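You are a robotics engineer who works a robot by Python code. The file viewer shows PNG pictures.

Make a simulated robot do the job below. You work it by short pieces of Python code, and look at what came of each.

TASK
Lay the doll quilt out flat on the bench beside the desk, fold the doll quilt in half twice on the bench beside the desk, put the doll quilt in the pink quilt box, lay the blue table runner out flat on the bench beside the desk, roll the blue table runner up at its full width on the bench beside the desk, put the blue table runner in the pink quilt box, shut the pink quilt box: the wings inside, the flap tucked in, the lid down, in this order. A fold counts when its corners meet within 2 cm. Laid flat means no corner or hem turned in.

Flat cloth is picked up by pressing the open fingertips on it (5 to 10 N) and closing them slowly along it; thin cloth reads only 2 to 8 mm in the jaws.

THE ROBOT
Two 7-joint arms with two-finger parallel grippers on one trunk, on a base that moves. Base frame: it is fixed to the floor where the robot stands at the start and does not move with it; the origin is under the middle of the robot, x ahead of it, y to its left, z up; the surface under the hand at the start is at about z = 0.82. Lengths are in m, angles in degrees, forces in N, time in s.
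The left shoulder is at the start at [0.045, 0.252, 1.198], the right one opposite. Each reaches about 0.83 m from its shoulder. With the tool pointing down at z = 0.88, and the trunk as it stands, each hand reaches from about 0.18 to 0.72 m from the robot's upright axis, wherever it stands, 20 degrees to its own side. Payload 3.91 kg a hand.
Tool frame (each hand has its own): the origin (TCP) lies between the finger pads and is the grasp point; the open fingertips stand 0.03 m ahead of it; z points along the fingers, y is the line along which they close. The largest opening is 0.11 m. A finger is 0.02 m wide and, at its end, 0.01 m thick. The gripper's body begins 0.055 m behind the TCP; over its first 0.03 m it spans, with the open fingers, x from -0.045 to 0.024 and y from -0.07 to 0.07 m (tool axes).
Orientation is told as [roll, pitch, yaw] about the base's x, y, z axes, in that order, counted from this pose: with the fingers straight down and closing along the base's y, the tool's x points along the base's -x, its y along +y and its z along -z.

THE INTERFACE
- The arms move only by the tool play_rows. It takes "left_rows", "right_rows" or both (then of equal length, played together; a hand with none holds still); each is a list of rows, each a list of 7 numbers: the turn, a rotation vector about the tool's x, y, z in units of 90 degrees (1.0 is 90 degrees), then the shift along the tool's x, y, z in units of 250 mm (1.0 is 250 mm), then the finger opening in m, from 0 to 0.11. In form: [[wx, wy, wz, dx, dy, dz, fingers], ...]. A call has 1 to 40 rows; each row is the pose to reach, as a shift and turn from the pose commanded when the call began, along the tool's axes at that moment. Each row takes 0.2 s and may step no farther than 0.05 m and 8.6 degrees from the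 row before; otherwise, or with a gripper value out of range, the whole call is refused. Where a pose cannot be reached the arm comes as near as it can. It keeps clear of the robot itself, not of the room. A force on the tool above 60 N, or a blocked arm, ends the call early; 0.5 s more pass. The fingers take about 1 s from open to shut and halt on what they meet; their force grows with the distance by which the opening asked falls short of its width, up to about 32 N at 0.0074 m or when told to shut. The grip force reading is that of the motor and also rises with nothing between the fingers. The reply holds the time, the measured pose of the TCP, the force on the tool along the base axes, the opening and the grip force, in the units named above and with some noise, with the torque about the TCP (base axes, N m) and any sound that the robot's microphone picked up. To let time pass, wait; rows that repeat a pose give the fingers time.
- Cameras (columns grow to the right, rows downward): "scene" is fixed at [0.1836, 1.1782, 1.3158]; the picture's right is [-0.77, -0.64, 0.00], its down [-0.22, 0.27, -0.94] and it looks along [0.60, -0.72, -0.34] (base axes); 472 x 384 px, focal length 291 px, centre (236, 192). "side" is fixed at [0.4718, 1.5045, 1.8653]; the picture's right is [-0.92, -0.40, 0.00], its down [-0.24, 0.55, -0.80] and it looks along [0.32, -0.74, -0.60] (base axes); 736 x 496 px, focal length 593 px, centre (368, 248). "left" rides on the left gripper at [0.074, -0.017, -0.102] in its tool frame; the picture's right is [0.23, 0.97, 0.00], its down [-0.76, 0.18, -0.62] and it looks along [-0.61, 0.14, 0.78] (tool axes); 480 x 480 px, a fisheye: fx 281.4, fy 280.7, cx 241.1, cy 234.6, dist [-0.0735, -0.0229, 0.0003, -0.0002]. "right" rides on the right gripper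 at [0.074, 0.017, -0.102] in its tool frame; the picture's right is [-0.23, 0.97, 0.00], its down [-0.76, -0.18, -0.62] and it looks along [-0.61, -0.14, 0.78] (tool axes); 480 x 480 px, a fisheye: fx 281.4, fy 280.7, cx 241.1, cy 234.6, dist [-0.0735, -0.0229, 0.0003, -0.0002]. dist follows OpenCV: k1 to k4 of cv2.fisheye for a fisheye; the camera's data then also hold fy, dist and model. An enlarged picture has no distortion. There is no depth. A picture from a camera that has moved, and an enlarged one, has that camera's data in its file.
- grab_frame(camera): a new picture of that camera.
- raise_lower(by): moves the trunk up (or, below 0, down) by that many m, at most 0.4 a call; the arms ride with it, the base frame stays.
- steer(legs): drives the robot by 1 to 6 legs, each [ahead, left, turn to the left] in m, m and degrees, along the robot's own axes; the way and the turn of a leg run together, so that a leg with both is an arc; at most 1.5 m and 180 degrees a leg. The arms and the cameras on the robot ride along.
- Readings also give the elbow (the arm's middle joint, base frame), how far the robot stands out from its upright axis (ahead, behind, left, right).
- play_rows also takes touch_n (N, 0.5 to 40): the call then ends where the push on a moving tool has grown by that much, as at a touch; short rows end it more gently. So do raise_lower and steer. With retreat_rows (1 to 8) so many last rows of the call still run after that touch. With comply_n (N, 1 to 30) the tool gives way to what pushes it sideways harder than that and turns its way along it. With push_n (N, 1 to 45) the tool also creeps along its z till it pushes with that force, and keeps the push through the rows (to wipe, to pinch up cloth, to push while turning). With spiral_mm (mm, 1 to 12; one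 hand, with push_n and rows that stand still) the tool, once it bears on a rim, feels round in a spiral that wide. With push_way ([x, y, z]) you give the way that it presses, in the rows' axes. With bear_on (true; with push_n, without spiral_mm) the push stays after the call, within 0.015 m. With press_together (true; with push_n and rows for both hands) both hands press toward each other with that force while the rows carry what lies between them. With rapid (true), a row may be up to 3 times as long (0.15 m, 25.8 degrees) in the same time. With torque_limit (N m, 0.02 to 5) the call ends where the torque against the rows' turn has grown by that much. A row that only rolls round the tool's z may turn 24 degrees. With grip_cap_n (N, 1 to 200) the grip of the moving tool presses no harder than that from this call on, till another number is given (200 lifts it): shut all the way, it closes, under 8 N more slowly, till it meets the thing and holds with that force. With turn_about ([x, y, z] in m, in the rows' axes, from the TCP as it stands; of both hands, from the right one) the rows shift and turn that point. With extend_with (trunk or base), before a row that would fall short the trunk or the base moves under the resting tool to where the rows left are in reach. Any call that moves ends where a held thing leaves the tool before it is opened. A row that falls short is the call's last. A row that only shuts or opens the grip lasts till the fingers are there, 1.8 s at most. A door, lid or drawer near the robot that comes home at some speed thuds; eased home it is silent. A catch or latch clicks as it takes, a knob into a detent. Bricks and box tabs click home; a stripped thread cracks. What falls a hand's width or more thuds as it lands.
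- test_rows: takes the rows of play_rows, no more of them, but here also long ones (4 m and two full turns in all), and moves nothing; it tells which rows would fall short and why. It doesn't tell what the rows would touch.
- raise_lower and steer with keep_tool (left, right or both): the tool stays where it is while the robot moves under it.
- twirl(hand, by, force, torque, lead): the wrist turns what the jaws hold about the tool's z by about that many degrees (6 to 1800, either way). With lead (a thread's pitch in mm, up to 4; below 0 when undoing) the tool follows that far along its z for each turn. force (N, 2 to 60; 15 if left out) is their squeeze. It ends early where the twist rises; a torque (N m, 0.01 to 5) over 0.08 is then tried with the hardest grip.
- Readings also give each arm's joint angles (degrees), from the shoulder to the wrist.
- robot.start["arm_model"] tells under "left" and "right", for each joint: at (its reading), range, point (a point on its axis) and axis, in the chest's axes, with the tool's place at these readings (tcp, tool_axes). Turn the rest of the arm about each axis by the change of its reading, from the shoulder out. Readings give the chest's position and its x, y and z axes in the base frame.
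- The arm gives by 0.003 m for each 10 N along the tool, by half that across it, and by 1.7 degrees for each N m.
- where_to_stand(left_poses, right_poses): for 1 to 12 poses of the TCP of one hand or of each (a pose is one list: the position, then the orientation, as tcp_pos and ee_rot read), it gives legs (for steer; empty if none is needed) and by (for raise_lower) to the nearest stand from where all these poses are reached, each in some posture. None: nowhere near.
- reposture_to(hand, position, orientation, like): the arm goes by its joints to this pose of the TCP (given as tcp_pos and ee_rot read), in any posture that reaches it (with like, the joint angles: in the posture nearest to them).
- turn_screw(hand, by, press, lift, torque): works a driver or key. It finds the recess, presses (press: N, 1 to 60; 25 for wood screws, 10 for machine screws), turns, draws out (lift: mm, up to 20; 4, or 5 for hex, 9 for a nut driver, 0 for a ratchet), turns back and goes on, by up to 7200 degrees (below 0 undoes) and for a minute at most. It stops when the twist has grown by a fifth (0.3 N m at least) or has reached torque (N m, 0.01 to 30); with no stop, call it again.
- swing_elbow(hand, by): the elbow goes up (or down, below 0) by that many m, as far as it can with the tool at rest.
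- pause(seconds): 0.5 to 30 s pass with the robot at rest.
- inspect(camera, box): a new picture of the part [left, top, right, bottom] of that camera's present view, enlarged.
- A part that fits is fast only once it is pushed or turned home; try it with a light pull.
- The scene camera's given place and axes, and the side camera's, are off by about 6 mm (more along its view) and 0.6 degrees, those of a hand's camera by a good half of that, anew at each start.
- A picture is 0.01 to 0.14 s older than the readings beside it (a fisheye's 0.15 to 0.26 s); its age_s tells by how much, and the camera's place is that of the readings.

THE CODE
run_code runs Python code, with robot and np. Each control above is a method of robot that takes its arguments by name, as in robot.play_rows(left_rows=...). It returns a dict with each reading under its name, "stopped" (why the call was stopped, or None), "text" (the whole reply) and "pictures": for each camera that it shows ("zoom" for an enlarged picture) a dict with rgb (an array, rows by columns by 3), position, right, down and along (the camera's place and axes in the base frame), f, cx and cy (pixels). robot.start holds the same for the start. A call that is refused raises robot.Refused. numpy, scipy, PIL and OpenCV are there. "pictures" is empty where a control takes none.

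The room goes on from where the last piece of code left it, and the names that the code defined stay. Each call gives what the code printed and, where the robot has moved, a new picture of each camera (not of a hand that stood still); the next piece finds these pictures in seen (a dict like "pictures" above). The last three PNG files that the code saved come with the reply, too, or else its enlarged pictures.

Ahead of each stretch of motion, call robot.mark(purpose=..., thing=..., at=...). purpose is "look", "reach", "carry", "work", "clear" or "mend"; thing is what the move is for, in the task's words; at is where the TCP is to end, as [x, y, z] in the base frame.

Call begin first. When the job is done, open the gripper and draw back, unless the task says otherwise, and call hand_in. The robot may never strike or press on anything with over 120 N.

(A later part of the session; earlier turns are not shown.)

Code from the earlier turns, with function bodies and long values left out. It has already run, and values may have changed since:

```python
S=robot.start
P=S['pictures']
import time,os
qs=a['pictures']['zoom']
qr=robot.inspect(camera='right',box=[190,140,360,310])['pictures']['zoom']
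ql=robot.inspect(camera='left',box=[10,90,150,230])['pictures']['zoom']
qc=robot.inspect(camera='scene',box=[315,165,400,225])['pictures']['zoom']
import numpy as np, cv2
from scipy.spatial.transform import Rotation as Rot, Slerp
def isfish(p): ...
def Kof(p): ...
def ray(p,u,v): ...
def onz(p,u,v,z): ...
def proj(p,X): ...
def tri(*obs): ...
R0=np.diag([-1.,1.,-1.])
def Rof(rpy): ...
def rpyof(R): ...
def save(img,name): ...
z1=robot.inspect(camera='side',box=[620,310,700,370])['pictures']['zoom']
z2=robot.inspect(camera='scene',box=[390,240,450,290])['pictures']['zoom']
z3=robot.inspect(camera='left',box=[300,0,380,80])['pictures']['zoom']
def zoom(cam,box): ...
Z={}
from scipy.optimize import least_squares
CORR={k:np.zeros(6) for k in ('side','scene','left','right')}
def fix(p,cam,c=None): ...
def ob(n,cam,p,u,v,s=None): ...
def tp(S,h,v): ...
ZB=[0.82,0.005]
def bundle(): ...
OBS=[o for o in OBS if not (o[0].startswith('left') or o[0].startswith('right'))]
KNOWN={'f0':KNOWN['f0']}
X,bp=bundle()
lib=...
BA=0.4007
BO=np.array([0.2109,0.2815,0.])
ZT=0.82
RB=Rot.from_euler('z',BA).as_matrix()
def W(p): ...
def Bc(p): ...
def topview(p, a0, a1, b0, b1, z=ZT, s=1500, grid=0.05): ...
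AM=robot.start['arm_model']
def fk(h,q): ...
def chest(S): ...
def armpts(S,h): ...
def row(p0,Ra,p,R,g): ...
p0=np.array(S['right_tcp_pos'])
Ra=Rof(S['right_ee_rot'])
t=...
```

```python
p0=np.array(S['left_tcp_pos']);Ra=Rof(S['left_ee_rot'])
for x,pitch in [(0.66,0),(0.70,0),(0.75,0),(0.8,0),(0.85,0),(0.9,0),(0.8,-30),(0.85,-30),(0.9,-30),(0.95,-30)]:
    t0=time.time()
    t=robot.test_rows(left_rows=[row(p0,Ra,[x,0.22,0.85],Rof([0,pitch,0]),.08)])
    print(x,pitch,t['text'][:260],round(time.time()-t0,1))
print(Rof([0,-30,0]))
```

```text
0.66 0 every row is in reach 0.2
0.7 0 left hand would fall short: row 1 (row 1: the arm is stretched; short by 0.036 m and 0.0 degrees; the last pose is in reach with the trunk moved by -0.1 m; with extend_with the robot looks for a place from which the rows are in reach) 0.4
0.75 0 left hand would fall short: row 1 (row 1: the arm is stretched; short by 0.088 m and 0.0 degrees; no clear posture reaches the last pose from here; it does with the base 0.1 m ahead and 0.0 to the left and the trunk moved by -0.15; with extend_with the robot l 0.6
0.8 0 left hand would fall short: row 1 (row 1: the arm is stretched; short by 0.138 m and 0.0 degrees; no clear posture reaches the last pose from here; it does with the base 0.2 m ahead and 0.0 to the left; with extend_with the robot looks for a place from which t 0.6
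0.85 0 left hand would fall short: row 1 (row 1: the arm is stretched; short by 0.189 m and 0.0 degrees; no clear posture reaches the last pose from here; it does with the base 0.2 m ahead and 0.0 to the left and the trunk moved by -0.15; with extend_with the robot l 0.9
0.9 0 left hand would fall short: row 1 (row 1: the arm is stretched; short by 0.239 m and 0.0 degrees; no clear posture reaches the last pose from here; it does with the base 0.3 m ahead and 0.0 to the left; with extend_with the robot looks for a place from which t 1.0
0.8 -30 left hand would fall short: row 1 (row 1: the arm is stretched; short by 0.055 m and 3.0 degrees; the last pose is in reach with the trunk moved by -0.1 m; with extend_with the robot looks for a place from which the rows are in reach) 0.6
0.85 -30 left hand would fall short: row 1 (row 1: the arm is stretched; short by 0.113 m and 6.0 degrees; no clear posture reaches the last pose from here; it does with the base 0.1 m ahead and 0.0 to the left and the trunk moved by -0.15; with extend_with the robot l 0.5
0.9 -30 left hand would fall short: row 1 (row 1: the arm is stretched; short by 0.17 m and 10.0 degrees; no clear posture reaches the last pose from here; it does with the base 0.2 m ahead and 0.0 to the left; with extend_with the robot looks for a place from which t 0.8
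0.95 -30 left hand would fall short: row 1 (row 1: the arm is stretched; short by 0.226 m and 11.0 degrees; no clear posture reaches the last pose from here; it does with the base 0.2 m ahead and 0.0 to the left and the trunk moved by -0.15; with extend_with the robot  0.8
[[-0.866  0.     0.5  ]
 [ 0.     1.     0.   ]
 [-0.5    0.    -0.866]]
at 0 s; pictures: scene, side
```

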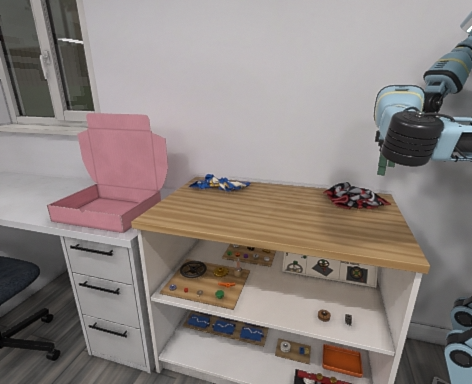

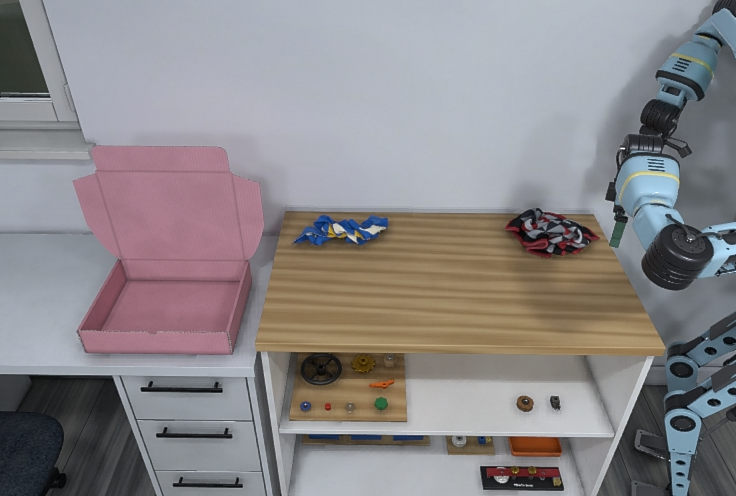

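```python
lib = r'''
def ik(h,q0,p,R,c,Rc,it=60):
    # min-norm IK in base frame, joint limits by clamping
    q=np.array(q0,float); lo,hi=np.array(AM[h]['range']).T
    pc=Rc.T@(np.array(p)-c); Rd=Rc.T@R
    for _ in range(it):
        t,Rt,pts,ax=fk(h,q)
        e=np.r_[pc-t,0.2*Rot.from_matrix(Rd@Rt.T).as_rotvec()]
        if np.linalg.norm(e)<1e-4: break
        J=np.vstack([np.cross(ax,t-pts).T,0.2*ax.T]); w=np.ones(7)
        for k in range(3):
            Jw=J*w; dq=np.degrees(Jw.T@np.linalg.solve(Jw@Jw.T+1e-4*np.eye(6),e))*w
            bad=((q>=hi-1)&(dq>0))|((q<=lo+1)&(dq<0))
            if not bad.any(): break
            w[bad]=0
        dq*=min(1,8/(np.abs(dq).max()+1e-9)); q=np.clip(q+dq,lo,hi)
    t,Rt,pts,ax=fk(h,q)
    return q,np.linalg.norm(pc-t),np.degrees(np.linalg.norm(Rot.from_matrix(Rd@Rt.T).as_rotvec())),pts@Rc.T+c
def Rb(yaw=0,pitch=0,roll=0):
    # tool orientation in BASE frame from bench-frame yaw; pitch>0 = fingers point outward along the yaw direction; roll>0 = fingers point to the left of it
    return RB@Rot.from_euler('z',yaw,degrees=True).as_matrix()@Rot.from_euler('y',-pitch,degrees=True).as_matrix()@Rot.from_euler('x',roll,degrees=True).as_matrix()@R0
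def simpath(S,h,poses,show=True):
    c,Rc=chest(S); q=S[h+'_joint angles']; pp=np.array(S[h+'_tcp_pos']); RR=Rof(S[h+'_ee_rot'])
    for p,R in poses:
        sl=Slerp([0,1],Rot.from_matrix([RR,R]))
        for s in np.linspace(0,1,9)[1:]:
            q,e,er,pts=ik(h,q,pp+(p-pp)*s,sl(s).as_matrix(),c,Rc)
        pp,RR=np.array(p),R
        if show: print(h,Bc(p).round(3),'q',q.round(0),'err %.3f %.1f'%(e,er),'elbow',Bc(pts[3]).round(3),'wrist',Bc(pts[5]).round(3))
    return q
'''
open('lib3.py','w').write(lib); exec(lib)
simpath(S,'right',[(W([0.045,-0.46,0.93]),Rb(-23)),(W([0.045,-0.46,0.85]),Rb(-23)),(W([0.0,-0.44,0.95]),Rb(-23)),(W([0.0,-0.40,1.05]),Rb(-23)),(W([0.05,-0.35,1.15]),Rb(-23,20)),(W([0.05,-0.35,1.25]),Rb(-23,40))])
simpath(S,'left',[(W([0.21,-0.37,0.95]),Rb(-60)),(W([0.21,-0.37,0.85]),Rb(-60)),(W([0.18,-0.2,1.05]),Rb(-40))])
```

```text
right [ 0.045 -0.46   0.93 ] q [ 142.   11. -146.  110.  -64.   38. -110.] err 0.000 0.0 elbow [-0.112 -0.587  1.353] wrist [ 0.045 -0.46   1.12 ]
right [ 0.045 -0.46   0.85 ] q [ 129.   11. -146.  105.  -78.   36. -102.] err 0.000 0.0 elbow [-0.086 -0.595  1.285] wrist [ 0.045 -0.46   1.04 ]
right [ 0.   -0.44  0.95] q [ 145.   16. -142.  121.  -73.   41.  -98.] err 0.000 0.0 elbow [-0.132 -0.603  1.367] wrist [-0.   -0.44  1.14]
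right [ 0.   -0.4   1.05] q [ 155.   17. -130.  122.  -58.   53. -102.] err 0.000 0.0 elbow [-0.167 -0.593  1.413] wrist [-0.   -0.4   1.24]
right [ 0.05 -0.35  1.15] q [ 168.    8. -123.  116.  -61.   54.  -93.] err 0.000 0.0 elbow [-0.197 -0.523  1.472] wrist [-0.01  -0.325  1.329]
right [ 0.05 -0.35  1.25] q [ 170.   15. -108.  118.  -78.   71.  -82.] err 0.000 0.0 elbow [-0.226 -0.551  1.477] wrist [-0.062 -0.302  1.396]
left [ 0.21 -0.37  0.95] q [101.  10. -86.  71.  81. -89.  24.] err 0.000 0.0 elbow [ 0.149 -0.067  1.148] wrist [ 0.21 -0.37  1.14]
left [ 0.21 -0.37  0.85] q [ 93.   7. -90.  64.  76. -80.  21.] err 0.000 0.0 elbow [ 0.134 -0.077  1.099] wrist [ 0.21 -0.37  1.04]
left [ 0.18 -0.2   1.05] q [107.  40. -79. 109.  91. -99.  52.] err 0.000 0.0 elbow [0.162 0.104 1.189] wrist [ 0.18 -0.2   1.24]
at 0 s; pictures: none, as the robot has not moved
```

```python
k1=zoom('side',[600,300,736,496]); k2=zoom('right',[150,0,330,90]); k3=zoom('scene',[400,270,472,384])
print(k1['rgb'].shape,k2['rgb'].shape,k3['rgb'].shape)
for a_,b_,hd in [(-0.3,0,-50),(0.35,0.3,-90)]:
    print(W([a_,b_,0]),hd+np.degrees(BA))
print(robot.where_to_stand(right_poses=[list(W([0.15,-0.47,0.85]))+[0,0,-67],list(W([0.15,-0.05,0.85]))+[0,0,-67]],left_poses=[list(W([0.55,-0.40,0.85]))+[0,0,-67],list(W([0.55,-0.05,0.85]))+[0,0,-67]])['text'])
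print(robot.where_to_stand(right_poses=[list(W([0.15,-0.47,0.85]))+[0,-20,-67]],left_poses=[list(W([0.6,-0.47,0.85]))+[0,-20,-67]])['text'])
```

```text
(496, 736, 3) (480, 480, 3) (384, 472, 3)
[-0.0653  0.1645  0.    ] -27.041581149107913
[0.4162 0.6943 0.    ] -67.04158114910791
legs: None
by: None
legs: None
by: None
at 0 s; pictures: scene, side, 031_zoom.png, 032_zoom.png, 033_zoom.png
```

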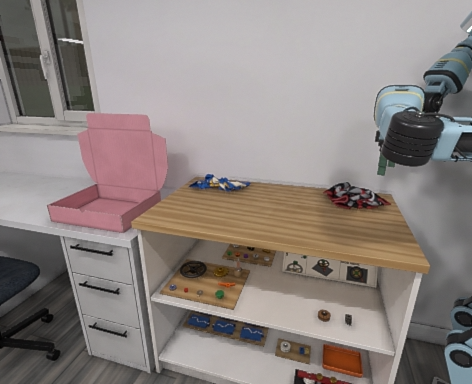

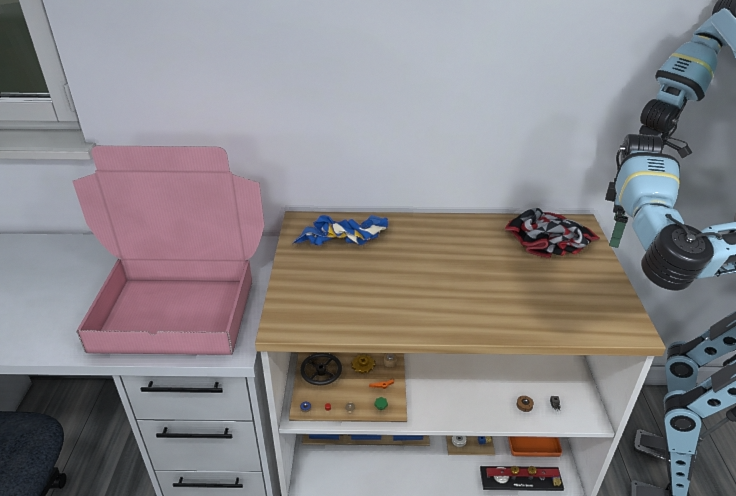

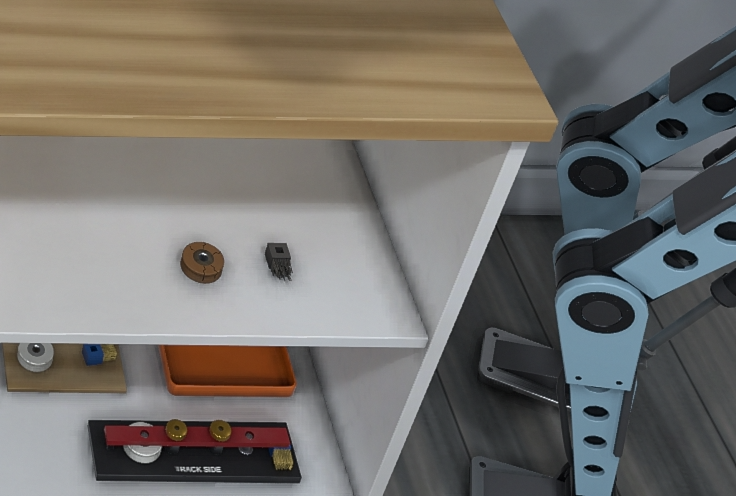

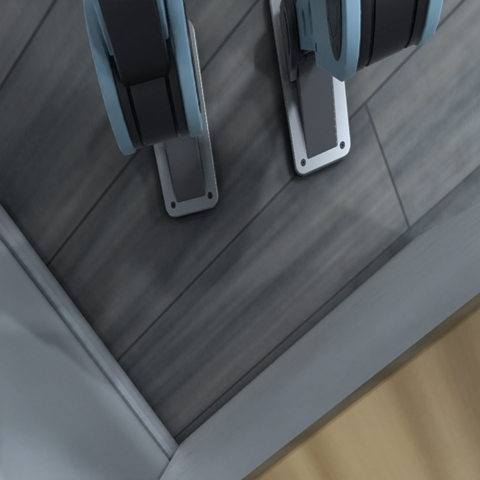

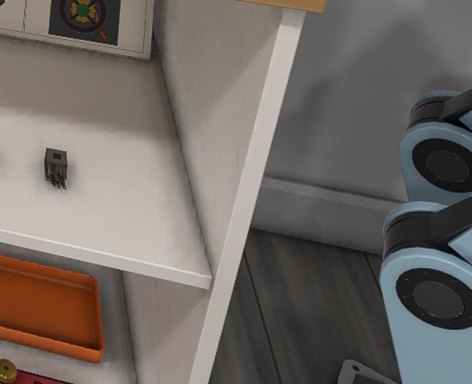

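```python
K1=fix(k1,'side');K2=fix(k2,'right');K3=fix(k3,'scene')
print('feet',onz(K2,168,216,.02),onz(K2,218,207,.02),onz(K2,298,176,.02),onz(K2,350,152,.02))
print('side feet',onz(K1,486,328,.02),onz(K1,480,375,.02),onz(K1,472,457,.02))
print('knee L',tri((K1,601,312),(K3,436,298)),'knee R',tri((K1,598,176),(K3,440,160)))
print('wall foot',Bc(onz(K2,120,362,0)),Bc(onz(K2,50,263,0)),'bench side foot',Bc(onz(K2,178,443,0)),Bc(onz(K2,410,228,0)))
for b_ in (-0.3,-0.35,-0.4,-0.45):
    t=robot.where_to_stand(right_poses=[list(W([0.15,b_,0.85]))+[0,0,-67]],left_poses=[list(W([0.6,b_,0.85]))+[0,0,-67]])
    print(b_,t['text'].replace('\n',' '), Bc([*t['legs'][0][:2],0]) if t['legs'] else None)
```

```text
feet [ 0.0965 -0.1586  0.02  ] [ 0.1064 -0.069   0.02  ] [0.1026 0.0743 0.02  ] [0.096  0.1634 0.02  ]
side feet [ 0.0975 -0.1592  0.02  ] [ 0.1002 -0.0708  0.02  ] [0.1014 0.0702 0.02  ]
knee L (array([0.0653, 0.149 , 0.4458]), array([0.0008, 0.0008])) knee R (array([ 0.0784, -0.0453,  0.469 ]), array([0.0025, 0.0025]))
wall foot [-0.1812 -0.5879  0.    ] [-0.367  -0.5834  0.    ] bench side foot [ 0.0063 -0.5911  0.    ] [-0.0063 -0.013   0.    ]
-0.3 legs: [[0.375, 0.675, 0.0], [0.0, 0.0, -60.0]] by: -0.3 [0.3046 0.2983 0.    ]
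-0.35 legs: [[0.375, 0.675, 0.0], [0.0, 0.0, -60.0]] by: -0.3 [0.3046 0.2983 0.    ]
-0.4 legs: None by: None None
-0.45 legs: None by: None None
at 0 s; pictures: scene, side
```

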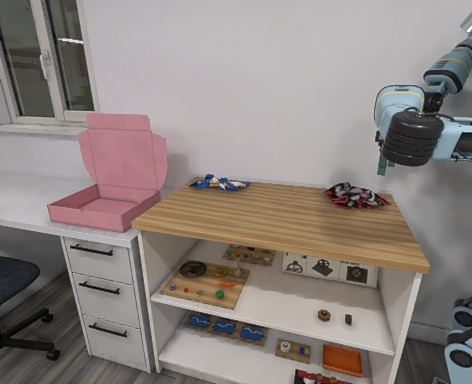

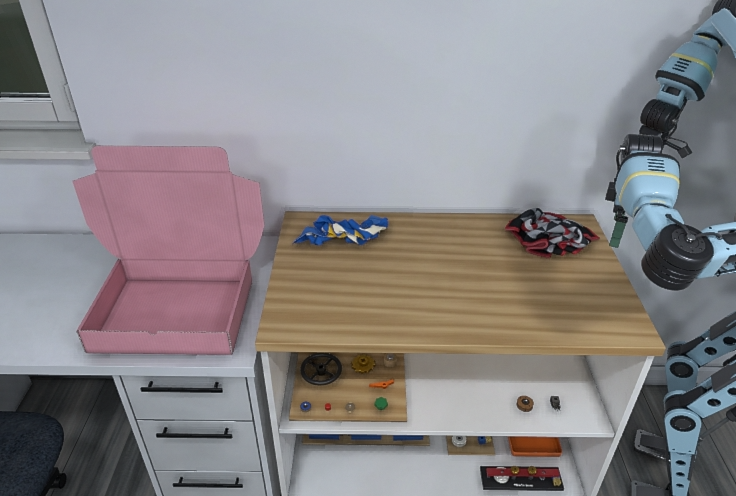

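```python
lib = r'''
from scipy.interpolate import PchipInterpolator
ST=dict(robot.start); CMD={}; GR={'left':0.11,'right':0.11}
def sync(hs=('left','right')):
    for h in hs: CMD[h]=(np.array(ST[h+'_tcp_pos']),Rof(ST[h+'_ee_rot']))
def upd(r):
    ST.update({k:v for k,v in r.items() if k!='pictures'})
def basepose():
    x,y,hd=ST['robot x, y, heading']; p=Bc([x,y,0]); return p[0],p[1],hd-np.degrees(BA)
def rep(r=None,hs=('left','right')):
    if r is not None:
        if r.get('stopped'): print('STOPPED:',r['stopped'])
        for k,v in r.items():
            if k not in ('pictures','text','stopped','time_s','trunk travel left (down, up)','robot x, y, heading','stands out','chest position','chest axes') and not k.startswith(('left_','right_')): print('  >>',k,v)
    print('t %.1f base'%ST['time_s'],np.round(basepose(),3),'chest',ST['chest position'],'out',ST['stands out'])
    for h in hs:
        R=RB.T@Rof(ST[h+'_ee_rot'])
        print(' ',h,'p',Bc(ST[h+'_tcp_pos']).round(4),'z',R[:,2].round(2),'y',R[:,1].round(2),'F',(np.array(ST[h+'_force'])@RB).round(1),'w',ST[h+'_gripper_width'],'gf',ST[h+'_finger_force'],'elb',Bc(ST[h+'_elbow']).round(2),'q',np.round(ST[h+'_joint angles']).astype(int))
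def plan(left=None,right=None,v=0.04,w=7.0,ease=True,hold=0,minrows=None):
    # waypoints: (p in BENCH frame or None, R in base frame or None, opening or None)
    H={h:x for h,x in (('left',left),('right',right)) if x}
    n=len(next(iter(H.values()))); Pp={};Rr={};G={}
    for h,wp in H.items():
        assert len(wp)==n
        Pp[h]=[CMD[h][0]];Rr[h]=[CMD[h][1]];G[h]=[GR[h]]
        for p,R,g in wp:
            Pp[h].append(Pp[h][-1] if p is None else W(p)); Rr[h].append(Rr[h][-1] if R is None else R); G[h].append(G[h][-1] if g is None else g)
    vv=np.broadcast_to(v,(n,)); dur=[]
    for i in range(n):
        d=0.3
        for h in H:
            d=max(d,np.linalg.norm(Pp[h][i+1]-Pp[h][i])/vv[i],np.degrees(Rot.from_matrix(Rr[h][i].T@Rr[h][i+1]).magnitude())/w)
        if minrows is not None: d=max(d,np.broadcast_to(minrows,(n,))[i])
        dur.append(d)
    T=np.r_[0,np.cumsum(dur)]; N=int(np.ceil(T[-1]))+(2 if ease and T[-1]>2 else 0)
    while True:
        wt=np.ones(N)
        if ease and N>4: wt[[0,-1]]=.35; wt[[1,-2]]=.75
        ts=np.cumsum(wt)/wt.sum()*T[-1]; ts[-1]=T[-1]; out={}; ok=True
        for h in H:
            ps=PchipInterpolator(T,np.array(Pp[h]))(ts); Rs=Slerp(T,Rot.from_matrix(np.array(Rr[h])))(ts).as_matrix(); gs=np.interp(ts,T,G[h])
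            out[h]=list(zip(ps,Rs,gs)); out[h]+=[out[h][-1]]*hold
            pa=np.vstack([CMD[h][0],ps]); Ra=[CMD[h][1]]+list(Rs)
            if np.linalg.norm(np.diff(pa,axis=0),axis=1).max()>0.0485 or max(np.degrees(Rot.from_matrix(Ra[i].T@Ra[i+1]).magnitude()) for i in range(N))>8.3: ok=False
        if ok: return out
        N+=1
def rowsof(pl,i0=0,i1=None):
    return {h+'_rows':[row(*CMD[h],p,R,np.clip(g,0,.11)) for p,R,g in pl[h][i0:i1]] for h in pl}
def test(pl):
    N=len(next(iter(pl.values()))); k=int(np.ceil(N/40))
    q={h:(x[::-1][::k])[::-1] for h,x in pl.items()}
    t=robot.test_rows(**rowsof(q))['text']; print(N,'rows:',t[:500]); return t.startswith('every')
def simplan(pl,every=5):
    c,Rc=chest(ST)
    for h in pl:
        q=ST[h+'_joint angles']
        for i,(p,R,g) in enumerate(pl[h]):
            q,e,er,pts=ik(h,q,p,R,c,Rc)
            if i%every==every-1 or i==len(pl[h])-1: print(' sim',h,i,Bc(p).round(3),'q',q.round(0).astype(int),'err %.3f %.1f'%(e,er),'elb',Bc(pts[3]).round(2))
def run(pl,quiet=False,**kw):
    N=len(next(iter(pl.values()))); k=int(np.ceil(N/40)); cuts=np.linspace(0,N,k+1).round().astype(int)
    for i0,i1 in zip(cuts[:-1],cuts[1:]):
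        t0=time.time(); r=robot.play_rows(**rowsof(pl,i0,i1),**kw); upd(r)
        for h in pl:
            p,R,g=pl[h][i1-1]; GR[h]=float(g)
            if r['stopped'] or any(x in kw for x in('push_n','comply_n','extend_with','touch_n','turn_about')) or np.linalg.norm(p-ST[h+'_tcp_pos'])>0.008: sync([h])
            else: CMD[h]=(p,R)
        if not quiet or r['stopped']: rep(r,list(pl)); print('   (%d rows, wall %.0fs)'%(i1-i0,time.time()-t0))
        if r['stopped']: break
    return r
def move(left=None,right=None,v=0.04,w=7.0,ease=True,hold=0,minrows=None,**kw):
    return run(plan(left,right,v,w,ease,hold,minrows),**kw)
def legs_to(stands):
    a,b,hd=basepose(); L=[]
    for a2,b2,h2 in stands:
        th=np.radians(h2-hd); ang=-np.radians(hd)-th/2; k=1 if abs(th)<1e-6 else (th/2)/np.sin(th/2)
        dx,dy=a2-a,b2-b
        L.append([round(float(k*(np.cos(ang)*dx-np.sin(ang)*dy)),4),round(float(k*(np.sin(ang)*dx+np.cos(ang)*dy)),4),round(float(h2-hd),2)]); a,b,hd=a2,b2,h2
    return L
def drive(stands,**kw):
    L=legs_to(stands); print('legs',L); t0=time.time(); r=robot.steer(legs=L,**kw); upd(r); sync(); rep(r); print('   wall %.0fs'%(time.time()-t0)); return r
def mark(purpose,thing,at): robot.mark(purpose=purpose,thing=thing,at=[float(x) for x in W(at)])
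def zoom(cam,box): return fix(robot.inspect(camera=cam,box=[int(x) for x in box])['pictures']['zoom'],cam)
def grab(cam): return fix(robot.grab_frame(camera=cam)['pictures'][cam],cam)
def zoomat(cam,pb,half):
    p=grab(cam); c=proj(p,W(pb)); s=half*p['f']/np.linalg.norm(W(pb)-p['position']); Hh,Ww=p['rgb'].shape[:2]; sx=s*Ww/Hh
    return zoom(cam,[max(0,c[0]-sx),max(0,c[1]-s),min(Ww,c[0]+sx),min(Hh,c[1]+s)])
def trib(*obs):
    X,e=tri(*obs); return Bc(X).round(4),(e*1000).round(1)
def onzb(p,u,v,z): return Bc(onz(p,u,v,z)).round(4)
def dots(p,pts,col=(255,255,0),r=3,im=None):
    im=p['rgb'].copy() if im is None else im
    for x in pts:
        uv=proj(p,W(x))
        if abs(uv[0])<5000 and abs(uv[1])<5000: cv2.circle(im,(int(round(uv[0])),int(round(uv[1]))),r,col,-1)
    return im
sync()
'''
open('lib4.py','w').write(lib); exec(lib)
mark('reach','doll quilt',[0.045,-0.46,0.85])
r=drive([(-0.245,0.03,-50)])
print(r['text'])
```

```text
legs [[-0.0775, 0.2041, -27.04]]
STOPPED: stopped in leg 1: the robot was blocked (the scanner: something stands in the base's way); the commanded pose is now the measured one
  >> stops so far 1
  >> stopped in leg 1 the robot was blocked (the scanner: something stands in the base's way); the commanded pose is now the measured one
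t 5.8 base [ -0.273  -0.038 -41.158] chest [-0.0038, 0.1325, 1.2064] out [0.435, 0.28, 0.543, 0.336]
  left p [ 0.1403 -0.1505  1.0779] z [ 0. -0. -1.] y [0.65 0.76 0.  ] F [-0.3 -0.5  0.4] w 0.11 gf 0.0 elb [0.26 0.13 1.2 ] q [ 109   46  -76  123   97 -102   78]
  right p [-0.0664 -0.3349  1.0546] z [ 0.  0. -1.] y [0.65 0.76 0.  ] F [-0.1  0.8  0.2] w 0.1101 gf 0.0 elb [-0.27 -0.39  1.47] q [ 169    5 -143  124  -36   38 -119]
   wall 5s
time_s: 5.8
left_tcp_pos: [0.3988, 0.1977, 1.0779]
left_ee_rot: [0.0, -0.1, -17.9]
left_force: [-0.1, -0.6, 0.4]
left_moment: [0.0, 0.0, -0.01]
left_gripper_width: 0.11
left_finger_force: 0.0
left_joint angles: [108.8, 46.3, -75.7, 123.1, 96.9, -101.7, 77.5]
left_elbow: [0.3969, 0.5002, 1.1967]
right_tcp_pos: [0.2804, -0.0528, 1.0546]
right_ee_rot: [0.1, -0.1, -17.9]
right_force: [-0.4, 0.7, 0.2]
right_moment: [0.0, 0.01, 0.02]
right_gripper_width: 0.1101
right_finger_force: 0.0
right_joint angles: [168.8, 4.7, -143.2, 124.0, -36.2, 38.2, -119.1]
right_elbow: [0.1151, -0.1798, 1.4722]
trunk travel left (down, up): [-0.455, 0.059]
robot x, y, heading: [-0.0258, 0.1397, -18.2]
stands out: [0.435, 0.28, 0.543, 0.336]
chest position: [-0.0038, 0.1325, 1.2064]
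chest axes: [[0.8949, -0.2901, -0.3391], [0.3083, 0.9513, 0.0], [0.3226, -0.1046, 0.9407]]
stops so far: 1
stopped in leg 1: the robot was blocked (the scanner: something stands in the base's way); the commanded pose is now the measured one
at 6 s; pictures: scene, right, left, side
```

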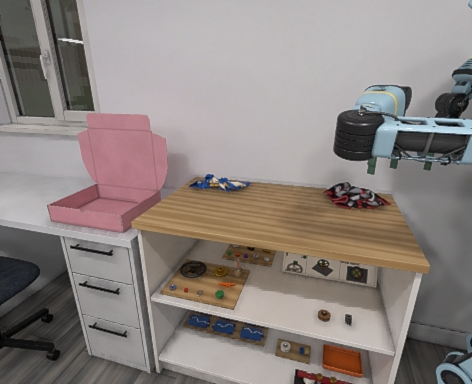

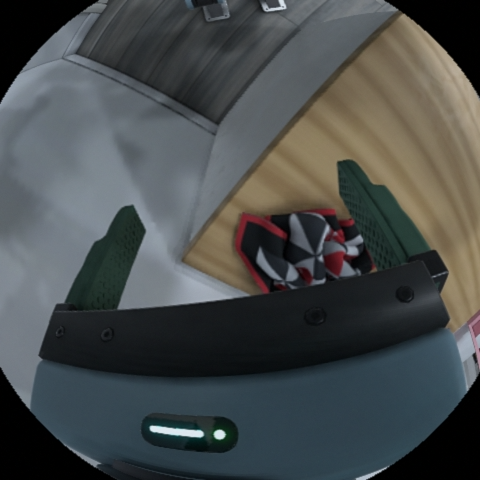

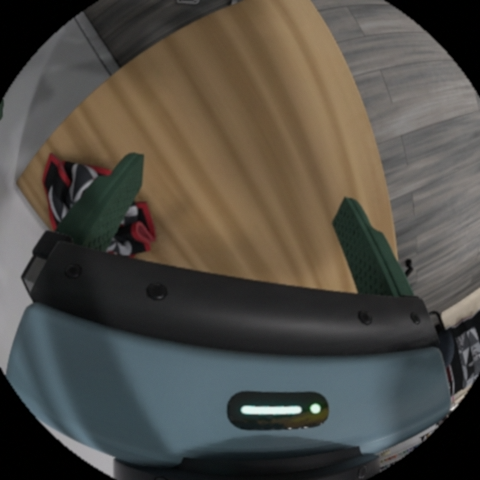

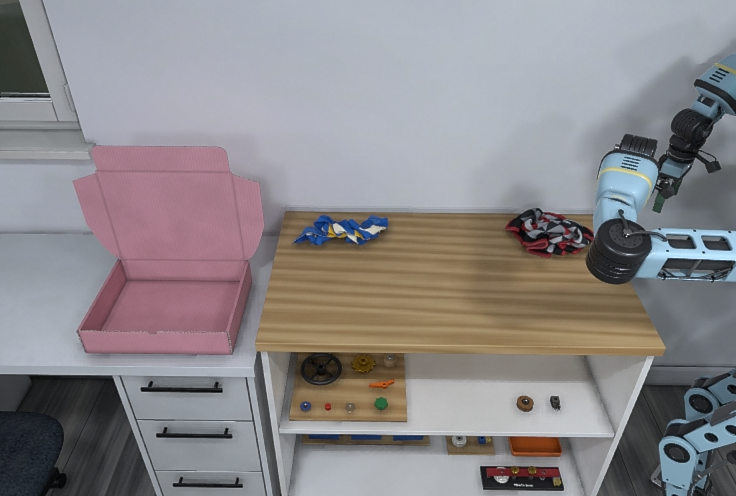

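```python
simpath(ST,'right',[(W([0.042,-0.46,0.93]),Rb(-28)),(W([0.042,-0.46,0.85]),Rb(-28)),(W([0.0,-0.42,0.95]),Rb(-28)),(W([0.0,-0.36,1.05]),Rb(-23)),(W([0.0,-0.3,1.15]),Rb(-23,20))])
simpath(ST,'left',[(W([0.21,-0.37,0.95]),Rb(-70)),(W([0.21,-0.37,0.85]),Rb(-70)),(W([0.18,-0.2,1.05]),Rb(-60))])
qr2=zoom('right',[220,190,340,310])
print(trib((fix(qr,'right'),85,71),(qr2,0,0)))
```

```text
right [ 0.042 -0.46   0.93 ] q [ 136.    8. -145.   89.  -52.   46. -141.] err 0.000 0.0 elbow [-0.191 -0.48   1.322] wrist [ 0.042 -0.46   1.12 ]
right [ 0.042 -0.46   0.85 ] q [ 125.    6. -146.   83.  -58.   41. -138.] err 0.000 0.0 elbow [-0.172 -0.486  1.261] wrist [ 0.042 -0.46   1.04 ]
right [-0.   -0.42  0.95] q [ 142.   10. -145.  104.  -57.   42. -130.] err 0.000 0.0 elbow [-0.212 -0.477  1.357] wrist [-0.   -0.42  1.14]
right [-0.   -0.36  1.05] q [ 154.   10. -134.  109.  -50.   52. -131.] err 0.000 0.0 elbow [-0.239 -0.45   1.414] wrist [ 0.   -0.36  1.24]
right [ 0.   -0.3   1.15] q [ 169.   12. -123.  120.  -61.   48. -110.] err 0.000 0.0 elbow [-0.296 -0.408  1.476] wrist [-0.06  -0.275  1.329]
left [ 0.21 -0.37  0.95] q [101.  12. -85.  64.  81. -89.  23.] err 0.000 0.0 elbow [ 0.196 -0.062  1.151] wrist [ 0.21 -0.37  1.14]
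left [ 0.21 -0.37  0.85] q [ 93.   9. -89.  56.  77. -80.  19.] err 0.000 0.0 elbow [ 0.178 -0.069  1.103] wrist [ 0.21 -0.37  1.04]
left [ 0.18 -0.2   1.05] q [107.  41. -79. 110.  91. -99.  50.] err 0.000 0.0 elbow [0.256 0.095 1.19 ] wrist [ 0.18 -0.2   1.24]
(array([ 0.0004, -0.4463,  0.8234]), array([24.4, 24.4]))
at 6 s; pictures: 044_zoom.png
```

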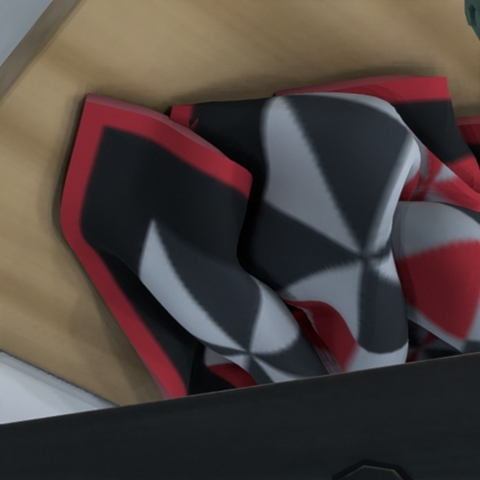

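```python
QR=fix(qr,'right')
print('A',trib((QR,85,71),(qr2,86,96)), 'edge top',trib((QR,190,163),(qr2,252,175)),'low hem',trib((QR,145,102),(qr2,171,106)),'AD bend',trib((QR,35,180),(qr2,60,215)))
mark('reach','doll quilt',[0.042,-0.46,0.85])
pl=plan(right=[([0.035,-0.455,0.925],Rb(-28),0.06)],left=[([0.20,-0.33,0.96],Rb(-70),0.06)],v=0.03)
if test(pl): r=run(pl)
```

```text
A (array([ 0.0245, -0.4523,  0.8262]), array([0., 0.])) edge top (array([ 0.0882, -0.4334,  0.8474]), array([0.6, 0.6])) low hem (array([ 0.0574, -0.4399,  0.82  ]), array([0.4, 0.4])) AD bend (array([ 0.0681, -0.5303,  0.7936]), array([1.3, 1.3]))
10 rows: every row is in reach
  >> left joints allow a turn about the tool's z of [200.0, -140.0]
  >> right joints allow a turn about the tool's z of [310.0, -40.0]
  >> stops so far 1
t 8.6 base [ -0.273  -0.038 -41.158] chest [-0.0041, 0.1327, 1.2026] out [0.604, 0.28, 0.405, 0.41]
  left p [ 0.1989 -0.3295  0.9587] z [-0.  0. -1.] y [ 0.94  0.35 -0.  ] F [-0.1  0.5  0. ] w 0.06 gf 0.0 elb [ 0.22 -0.02  1.15] q [102  20 -85  78  82 -91  30]
  right p [ 0.0363 -0.4552  0.927 ] z [ 0.  0. -1.] y [0.47 0.88 0.  ] F [-0.5 -1.6  0.4] w 0.0596 gf 0.0 elb [-0.22 -0.52  1.27] q [ 127   18 -129   91  -72   58 -131]
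   (10 rows, wall 3s)
at 9 s; pictures: scene, right, left, side
```

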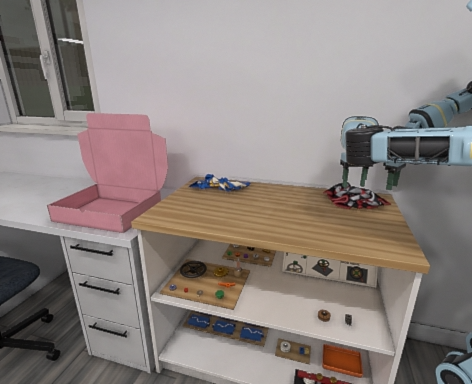

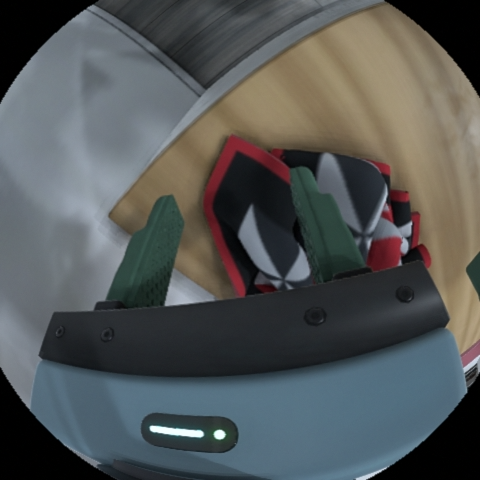

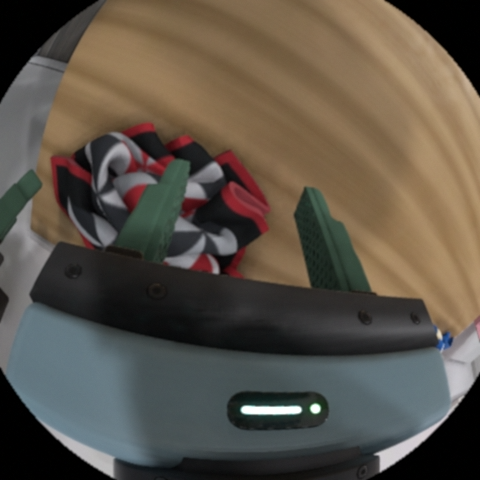

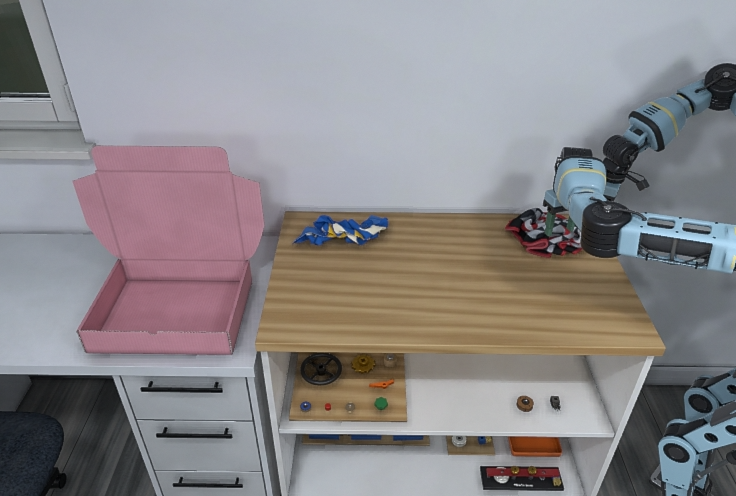

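```python
sd=fix(seen['side'],'side')
print('desk back',onzb(sd,40,234,0.745),onzb(sd,270,236,0.745))
e1=zoom('side',[660,40,736,110])
r1=zoom('right',[190,110,320,240]); l1=zoom('left',[150,110,290,250])
save(np.hstack([topview(r1,0.0,.14,-.53,-.39,0.826,4000,0.02),topview(l1,0.15,.29,-.45,-.31,0.826,4000,0.02)]),'t.png')
save(np.hstack([r1['rgb'],l1['rgb']]),'u.png'); save(e1['rgb'],'v.png')
```

```text
desk back [ 1.8065 -0.5591  0.745 ] [ 1.0505 -0.5602  0.745 ]
at 9 s; pictures: t.png, u.png, v.png
```

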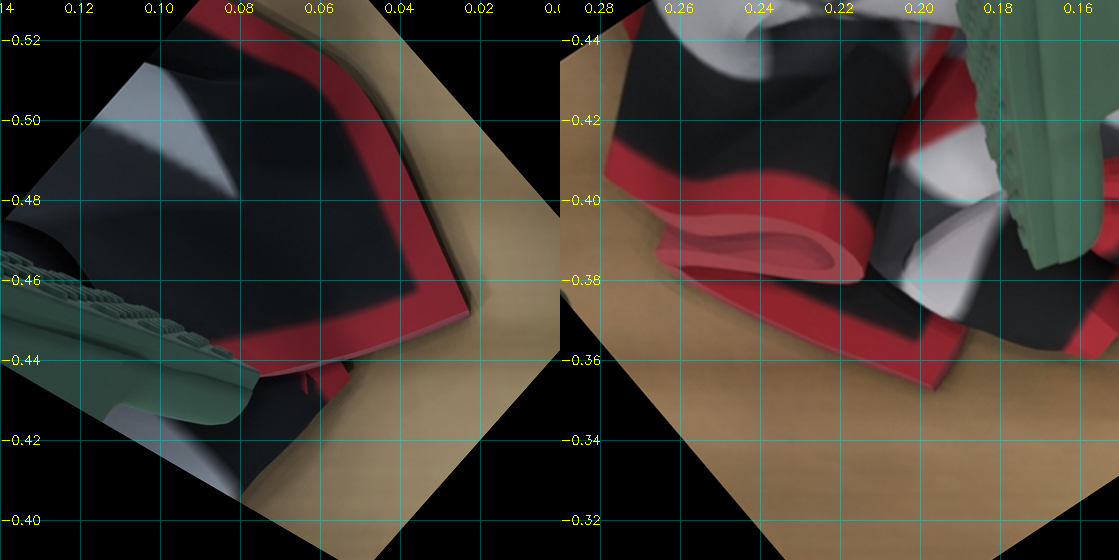

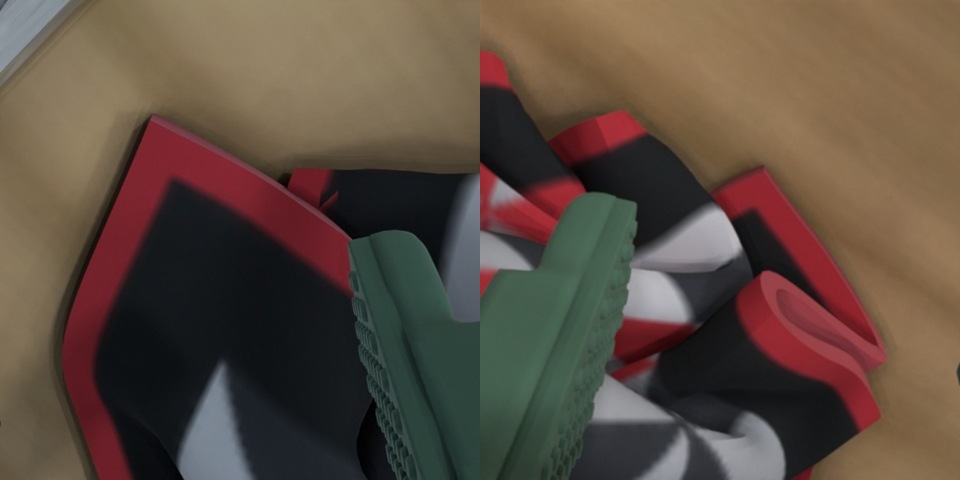

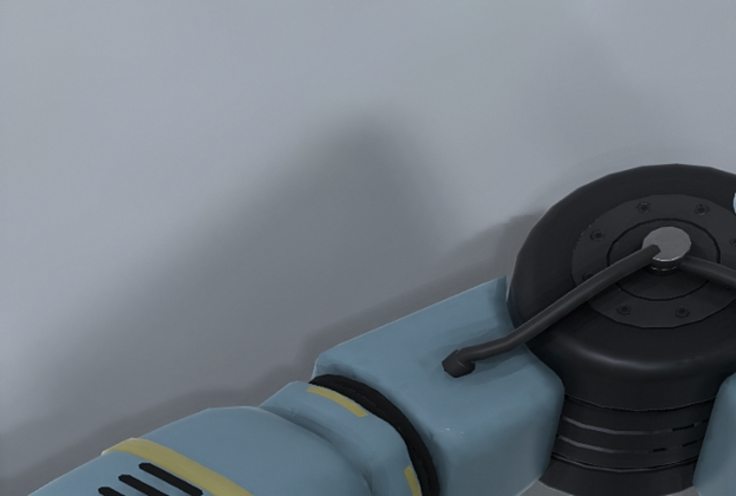

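```python
r=drive([(-0.29,0.015,-46)],keep_tool='both')
pl=plan(right=[([0.051,-0.479,0.885],Rb(-154),0.052)],v=0.03,w=8)
simplan(pl,8)
if test(pl): r=run(pl)
```

```text
legs [[-0.0488, 0.027, -4.84]]
  >> stops so far 1
t 10.8 base [ -0.295   0.018 -45.858] chest [-0.0401, 0.1721, 1.2013] out [0.645, 0.28, 0.396, 0.377]
  left p [ 0.1995 -0.332   0.9582] z [-0. -0. -1.] y [ 0.94  0.34 -0.01] F [-0.   0.8 -0.3] w 0.06 gf 0.2 elb [ 0.2  -0.02  1.15] q [102  18 -84  67  82 -90  24]
  right p [ 0.0363 -0.4552  0.9273] z [-0.  0. -1.] y [0.47 0.88 0.  ] F [-0.3 -0.3  0.5] w 0.0596 gf 0.0 elb [-0.24 -0.46  1.24] q [ 121   12 -124   72  -68   64 -146]
   wall 2s
 sim right 7 [ 0.043 -0.466  0.909] q [ 121    9 -130   68  -62   60  -95] err 0.000 0.0 elb [-0.23 -0.45  1.24]
 sim right 15 [ 0.05  -0.477  0.888] q [ 121    4 -138   62  -53   57  -39] err 0.000 0.0 elb [-0.21 -0.43  1.23]
 sim right 17 [ 0.051 -0.479  0.885] q [ 120    4 -139   61  -52   56  -31] err 0.000 0.0 elb [-0.21 -0.43  1.23]
18 rows: every row is in reach
  >> right joints allow a turn about the tool's z of [200.0, -140.0]
  >> stops so far 1
t 15.0 base [ -0.296   0.018 -45.858] chest [-0.0401, 0.1719, 1.2014] out [0.658, 0.28, 0.396, 0.358]
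  right p [ 0.0499 -0.4785  0.8841] z [-0. -0. -1.] y [ 0.43 -0.9   0.  ] F [ 0.1  0.5 -0.5] w 0.0527 gf 0.0 elb [-0.23 -0.45  1.21] q [ 115    8 -126   61  -67   63  -26]
   (18 rows, wall 5s)
at 15 s; pictures: scene, right, side
```

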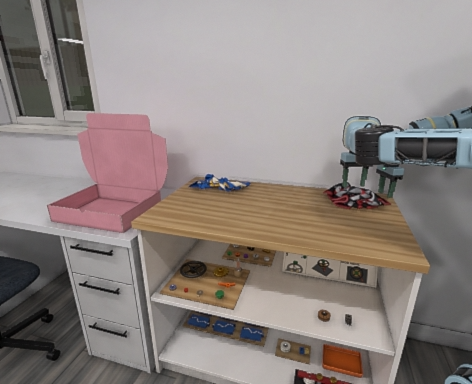

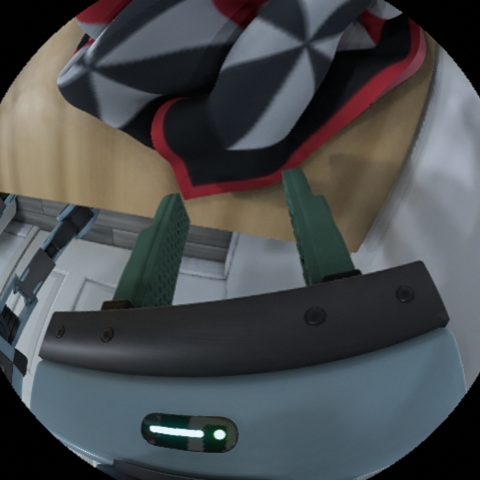

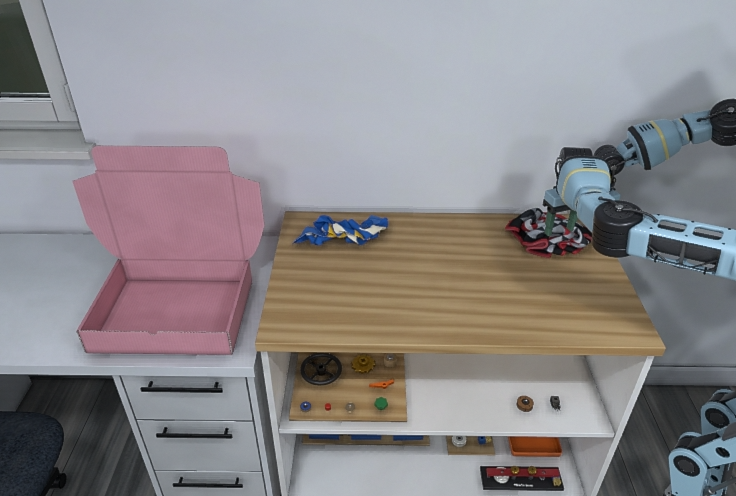

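```python
def foot(p,R,g,z=None):
    out=[]
    for sy in(-1,1):
        for x,y in((-.01,0),(.01,0),(.01,.01),(-.01,.01)):
            q=np.array(p)+RB.T@R@np.array([x,sy*(g/2+y),.03])
            if z is not None: q[2]=z
            out.append(q)
    return out
rr=fix(seen['right'],'right')
print('tip',onzb(rr,185,198,0.826))
r2=zoom('right',[130,90,330,290])
save(dots(r2,foot(Bc(CMD['right'][0]),CMD['right'][1],.052,0.826)),'t.png')
r=move(right=[([0.052,-0.479,0.845],None,None)],v=0.005,ease=False,touch_n=5)
```

```text
tip [ 0.0246 -0.4481  0.826 ]
STOPPED: stopped in row 9 (right hand): the force on the tool changed by as much as was asked; the commanded pose now lies on the row's line, as far along as the tool got
  >> right joints allow a turn about the tool's z of [200.0, -140.0]
  >> stops so far 1
  >> stopped in row 9 (right hand) the force on the tool changed by as much as was asked; the commanded pose now lies on the row's line, as far along as the tool got
t 17.4 base [ -0.295   0.018 -45.858] chest [-0.0405, 0.1721, 1.2013] out [0.659, 0.28, 0.396, 0.35]
  right p [ 0.0523 -0.4785  0.8538] z [-0. -0. -1.] y [ 0.43 -0.9   0.  ] F [-0.4  0.3  2.2] w 0.0527 gf 0.0 elb [-0.22 -0.44  1.18] q [ 111    7 -126   57  -68   61  -28]
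   (9 rows, wall 6s)
at 17 s; pictures: scene, right, side, t.png
```

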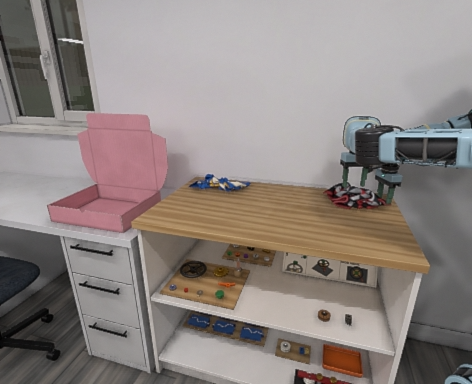

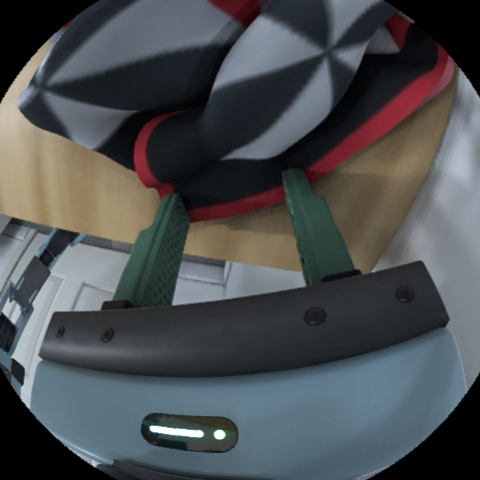

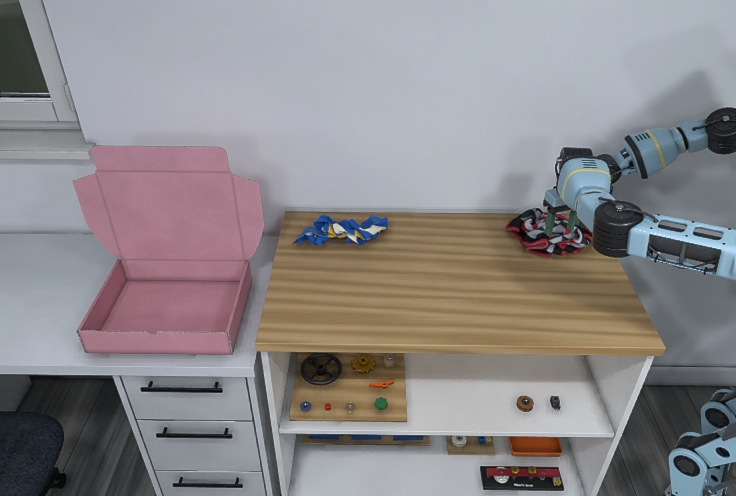

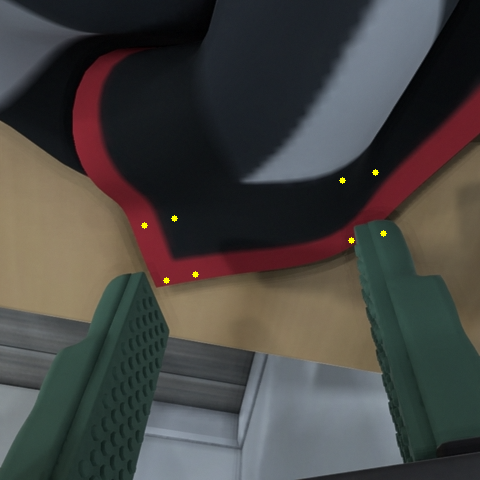

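```python
def pinch(hs,n=9,push=7,**kw):
    rows={}
    for h in hs:
        gs=[GR[h]]*1+list(np.linspace(GR[h],0,n+1)[1:])+[0,0]
        rows[h+'_rows']=[[0,0,0,0,0,0,float(g)] for g in gs]
    t0=time.time(); r=robot.play_rows(**rows,push_n=push,**kw); upd(r); sync(hs)
    for h in hs: GR[h]=0.0
    rep(r,hs); print('wall',round(time.time()-t0)); return r
r=pinch(['right'])
```

```text
>> right joints allow a turn about the tool's z of [200.0, -140.0]
  >> stops so far 1
t 25.8 base [ -0.296   0.018 -45.858] chest [-0.0406, 0.1722, 1.2014] out [0.659, 0.28, 0.396, 0.35]
  right p [ 0.0522 -0.4784  0.8529] z [ 0. -0. -1.] y [ 0.44 -0.9   0.  ] F [-1.   0.1  6.9] w 0.0062 gf 9.5 elb [-0.22 -0.44  1.18] q [ 111    7 -126   57  -68   61  -28]
wall 23
at 26 s; pictures: scene, right, side
```

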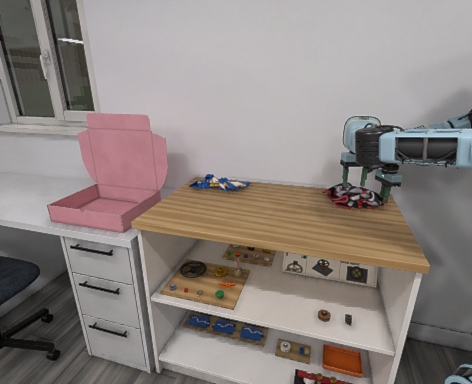

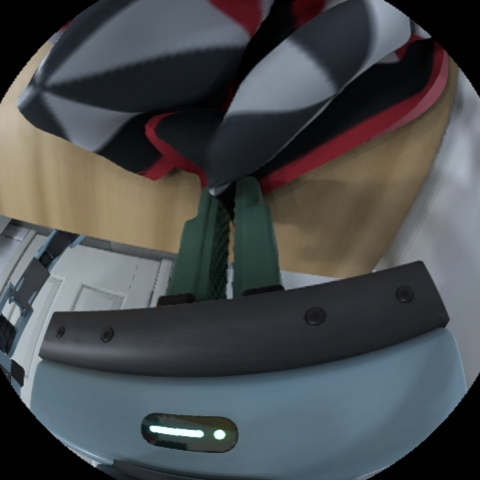

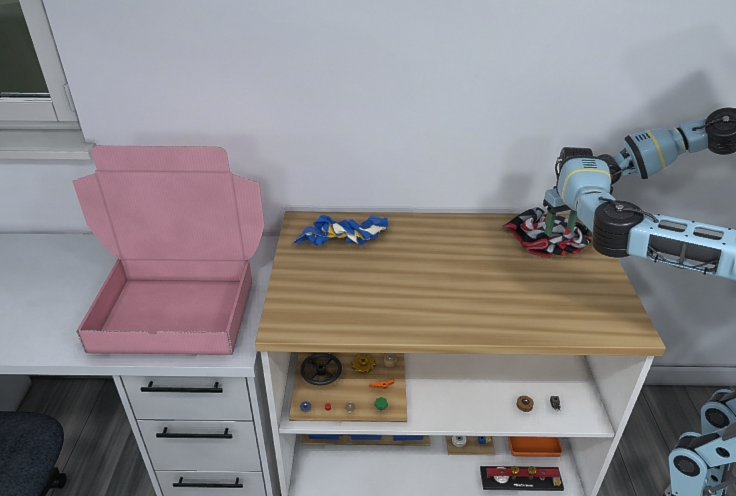

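```python
mark('work','doll quilt',[-0.1,-0.33,1.0])
pl=plan(right=[([0.045,-0.475,0.89],None,0),([-0.1,-0.34,1.0],Rb(-140),0)],v=0.025)
simplan(pl,8)
if test(pl): r=run(pl)
```

```text
sim right 7 [-0.017 -0.423  0.972] q [ 131   20 -125   93  -70   63  -18] err 0.000 0.0 elb [-0.29 -0.47  1.29]
 sim right 12 [-0.1  -0.34  1.  ] q [ 141   25 -125  120  -74   59   -4] err 0.000 0.0 elb [-0.34 -0.47  1.34]
13 rows: every row is in reach
  >> right joints allow a turn about the tool's z of [190.0, -170.0]
  >> stops so far 1
t 28.8 base [ -0.296   0.018 -45.858] chest [-0.0396, 0.1719, 1.1986] out [0.646, 0.28, 0.398, 0.446]
  right p [-0.0995 -0.3411  0.9979] z [-0.  0. -1.] y [ 0.64 -0.77 -0.  ] F [ 0.1 -0.   0.6] w 0.006 gf 7.8 elb [-0.34 -0.48  1.34] q [ 142   25 -126  120  -74   60   -4]
   (13 rows, wall 9s)
at 29 s; pictures: scene, right, side
```

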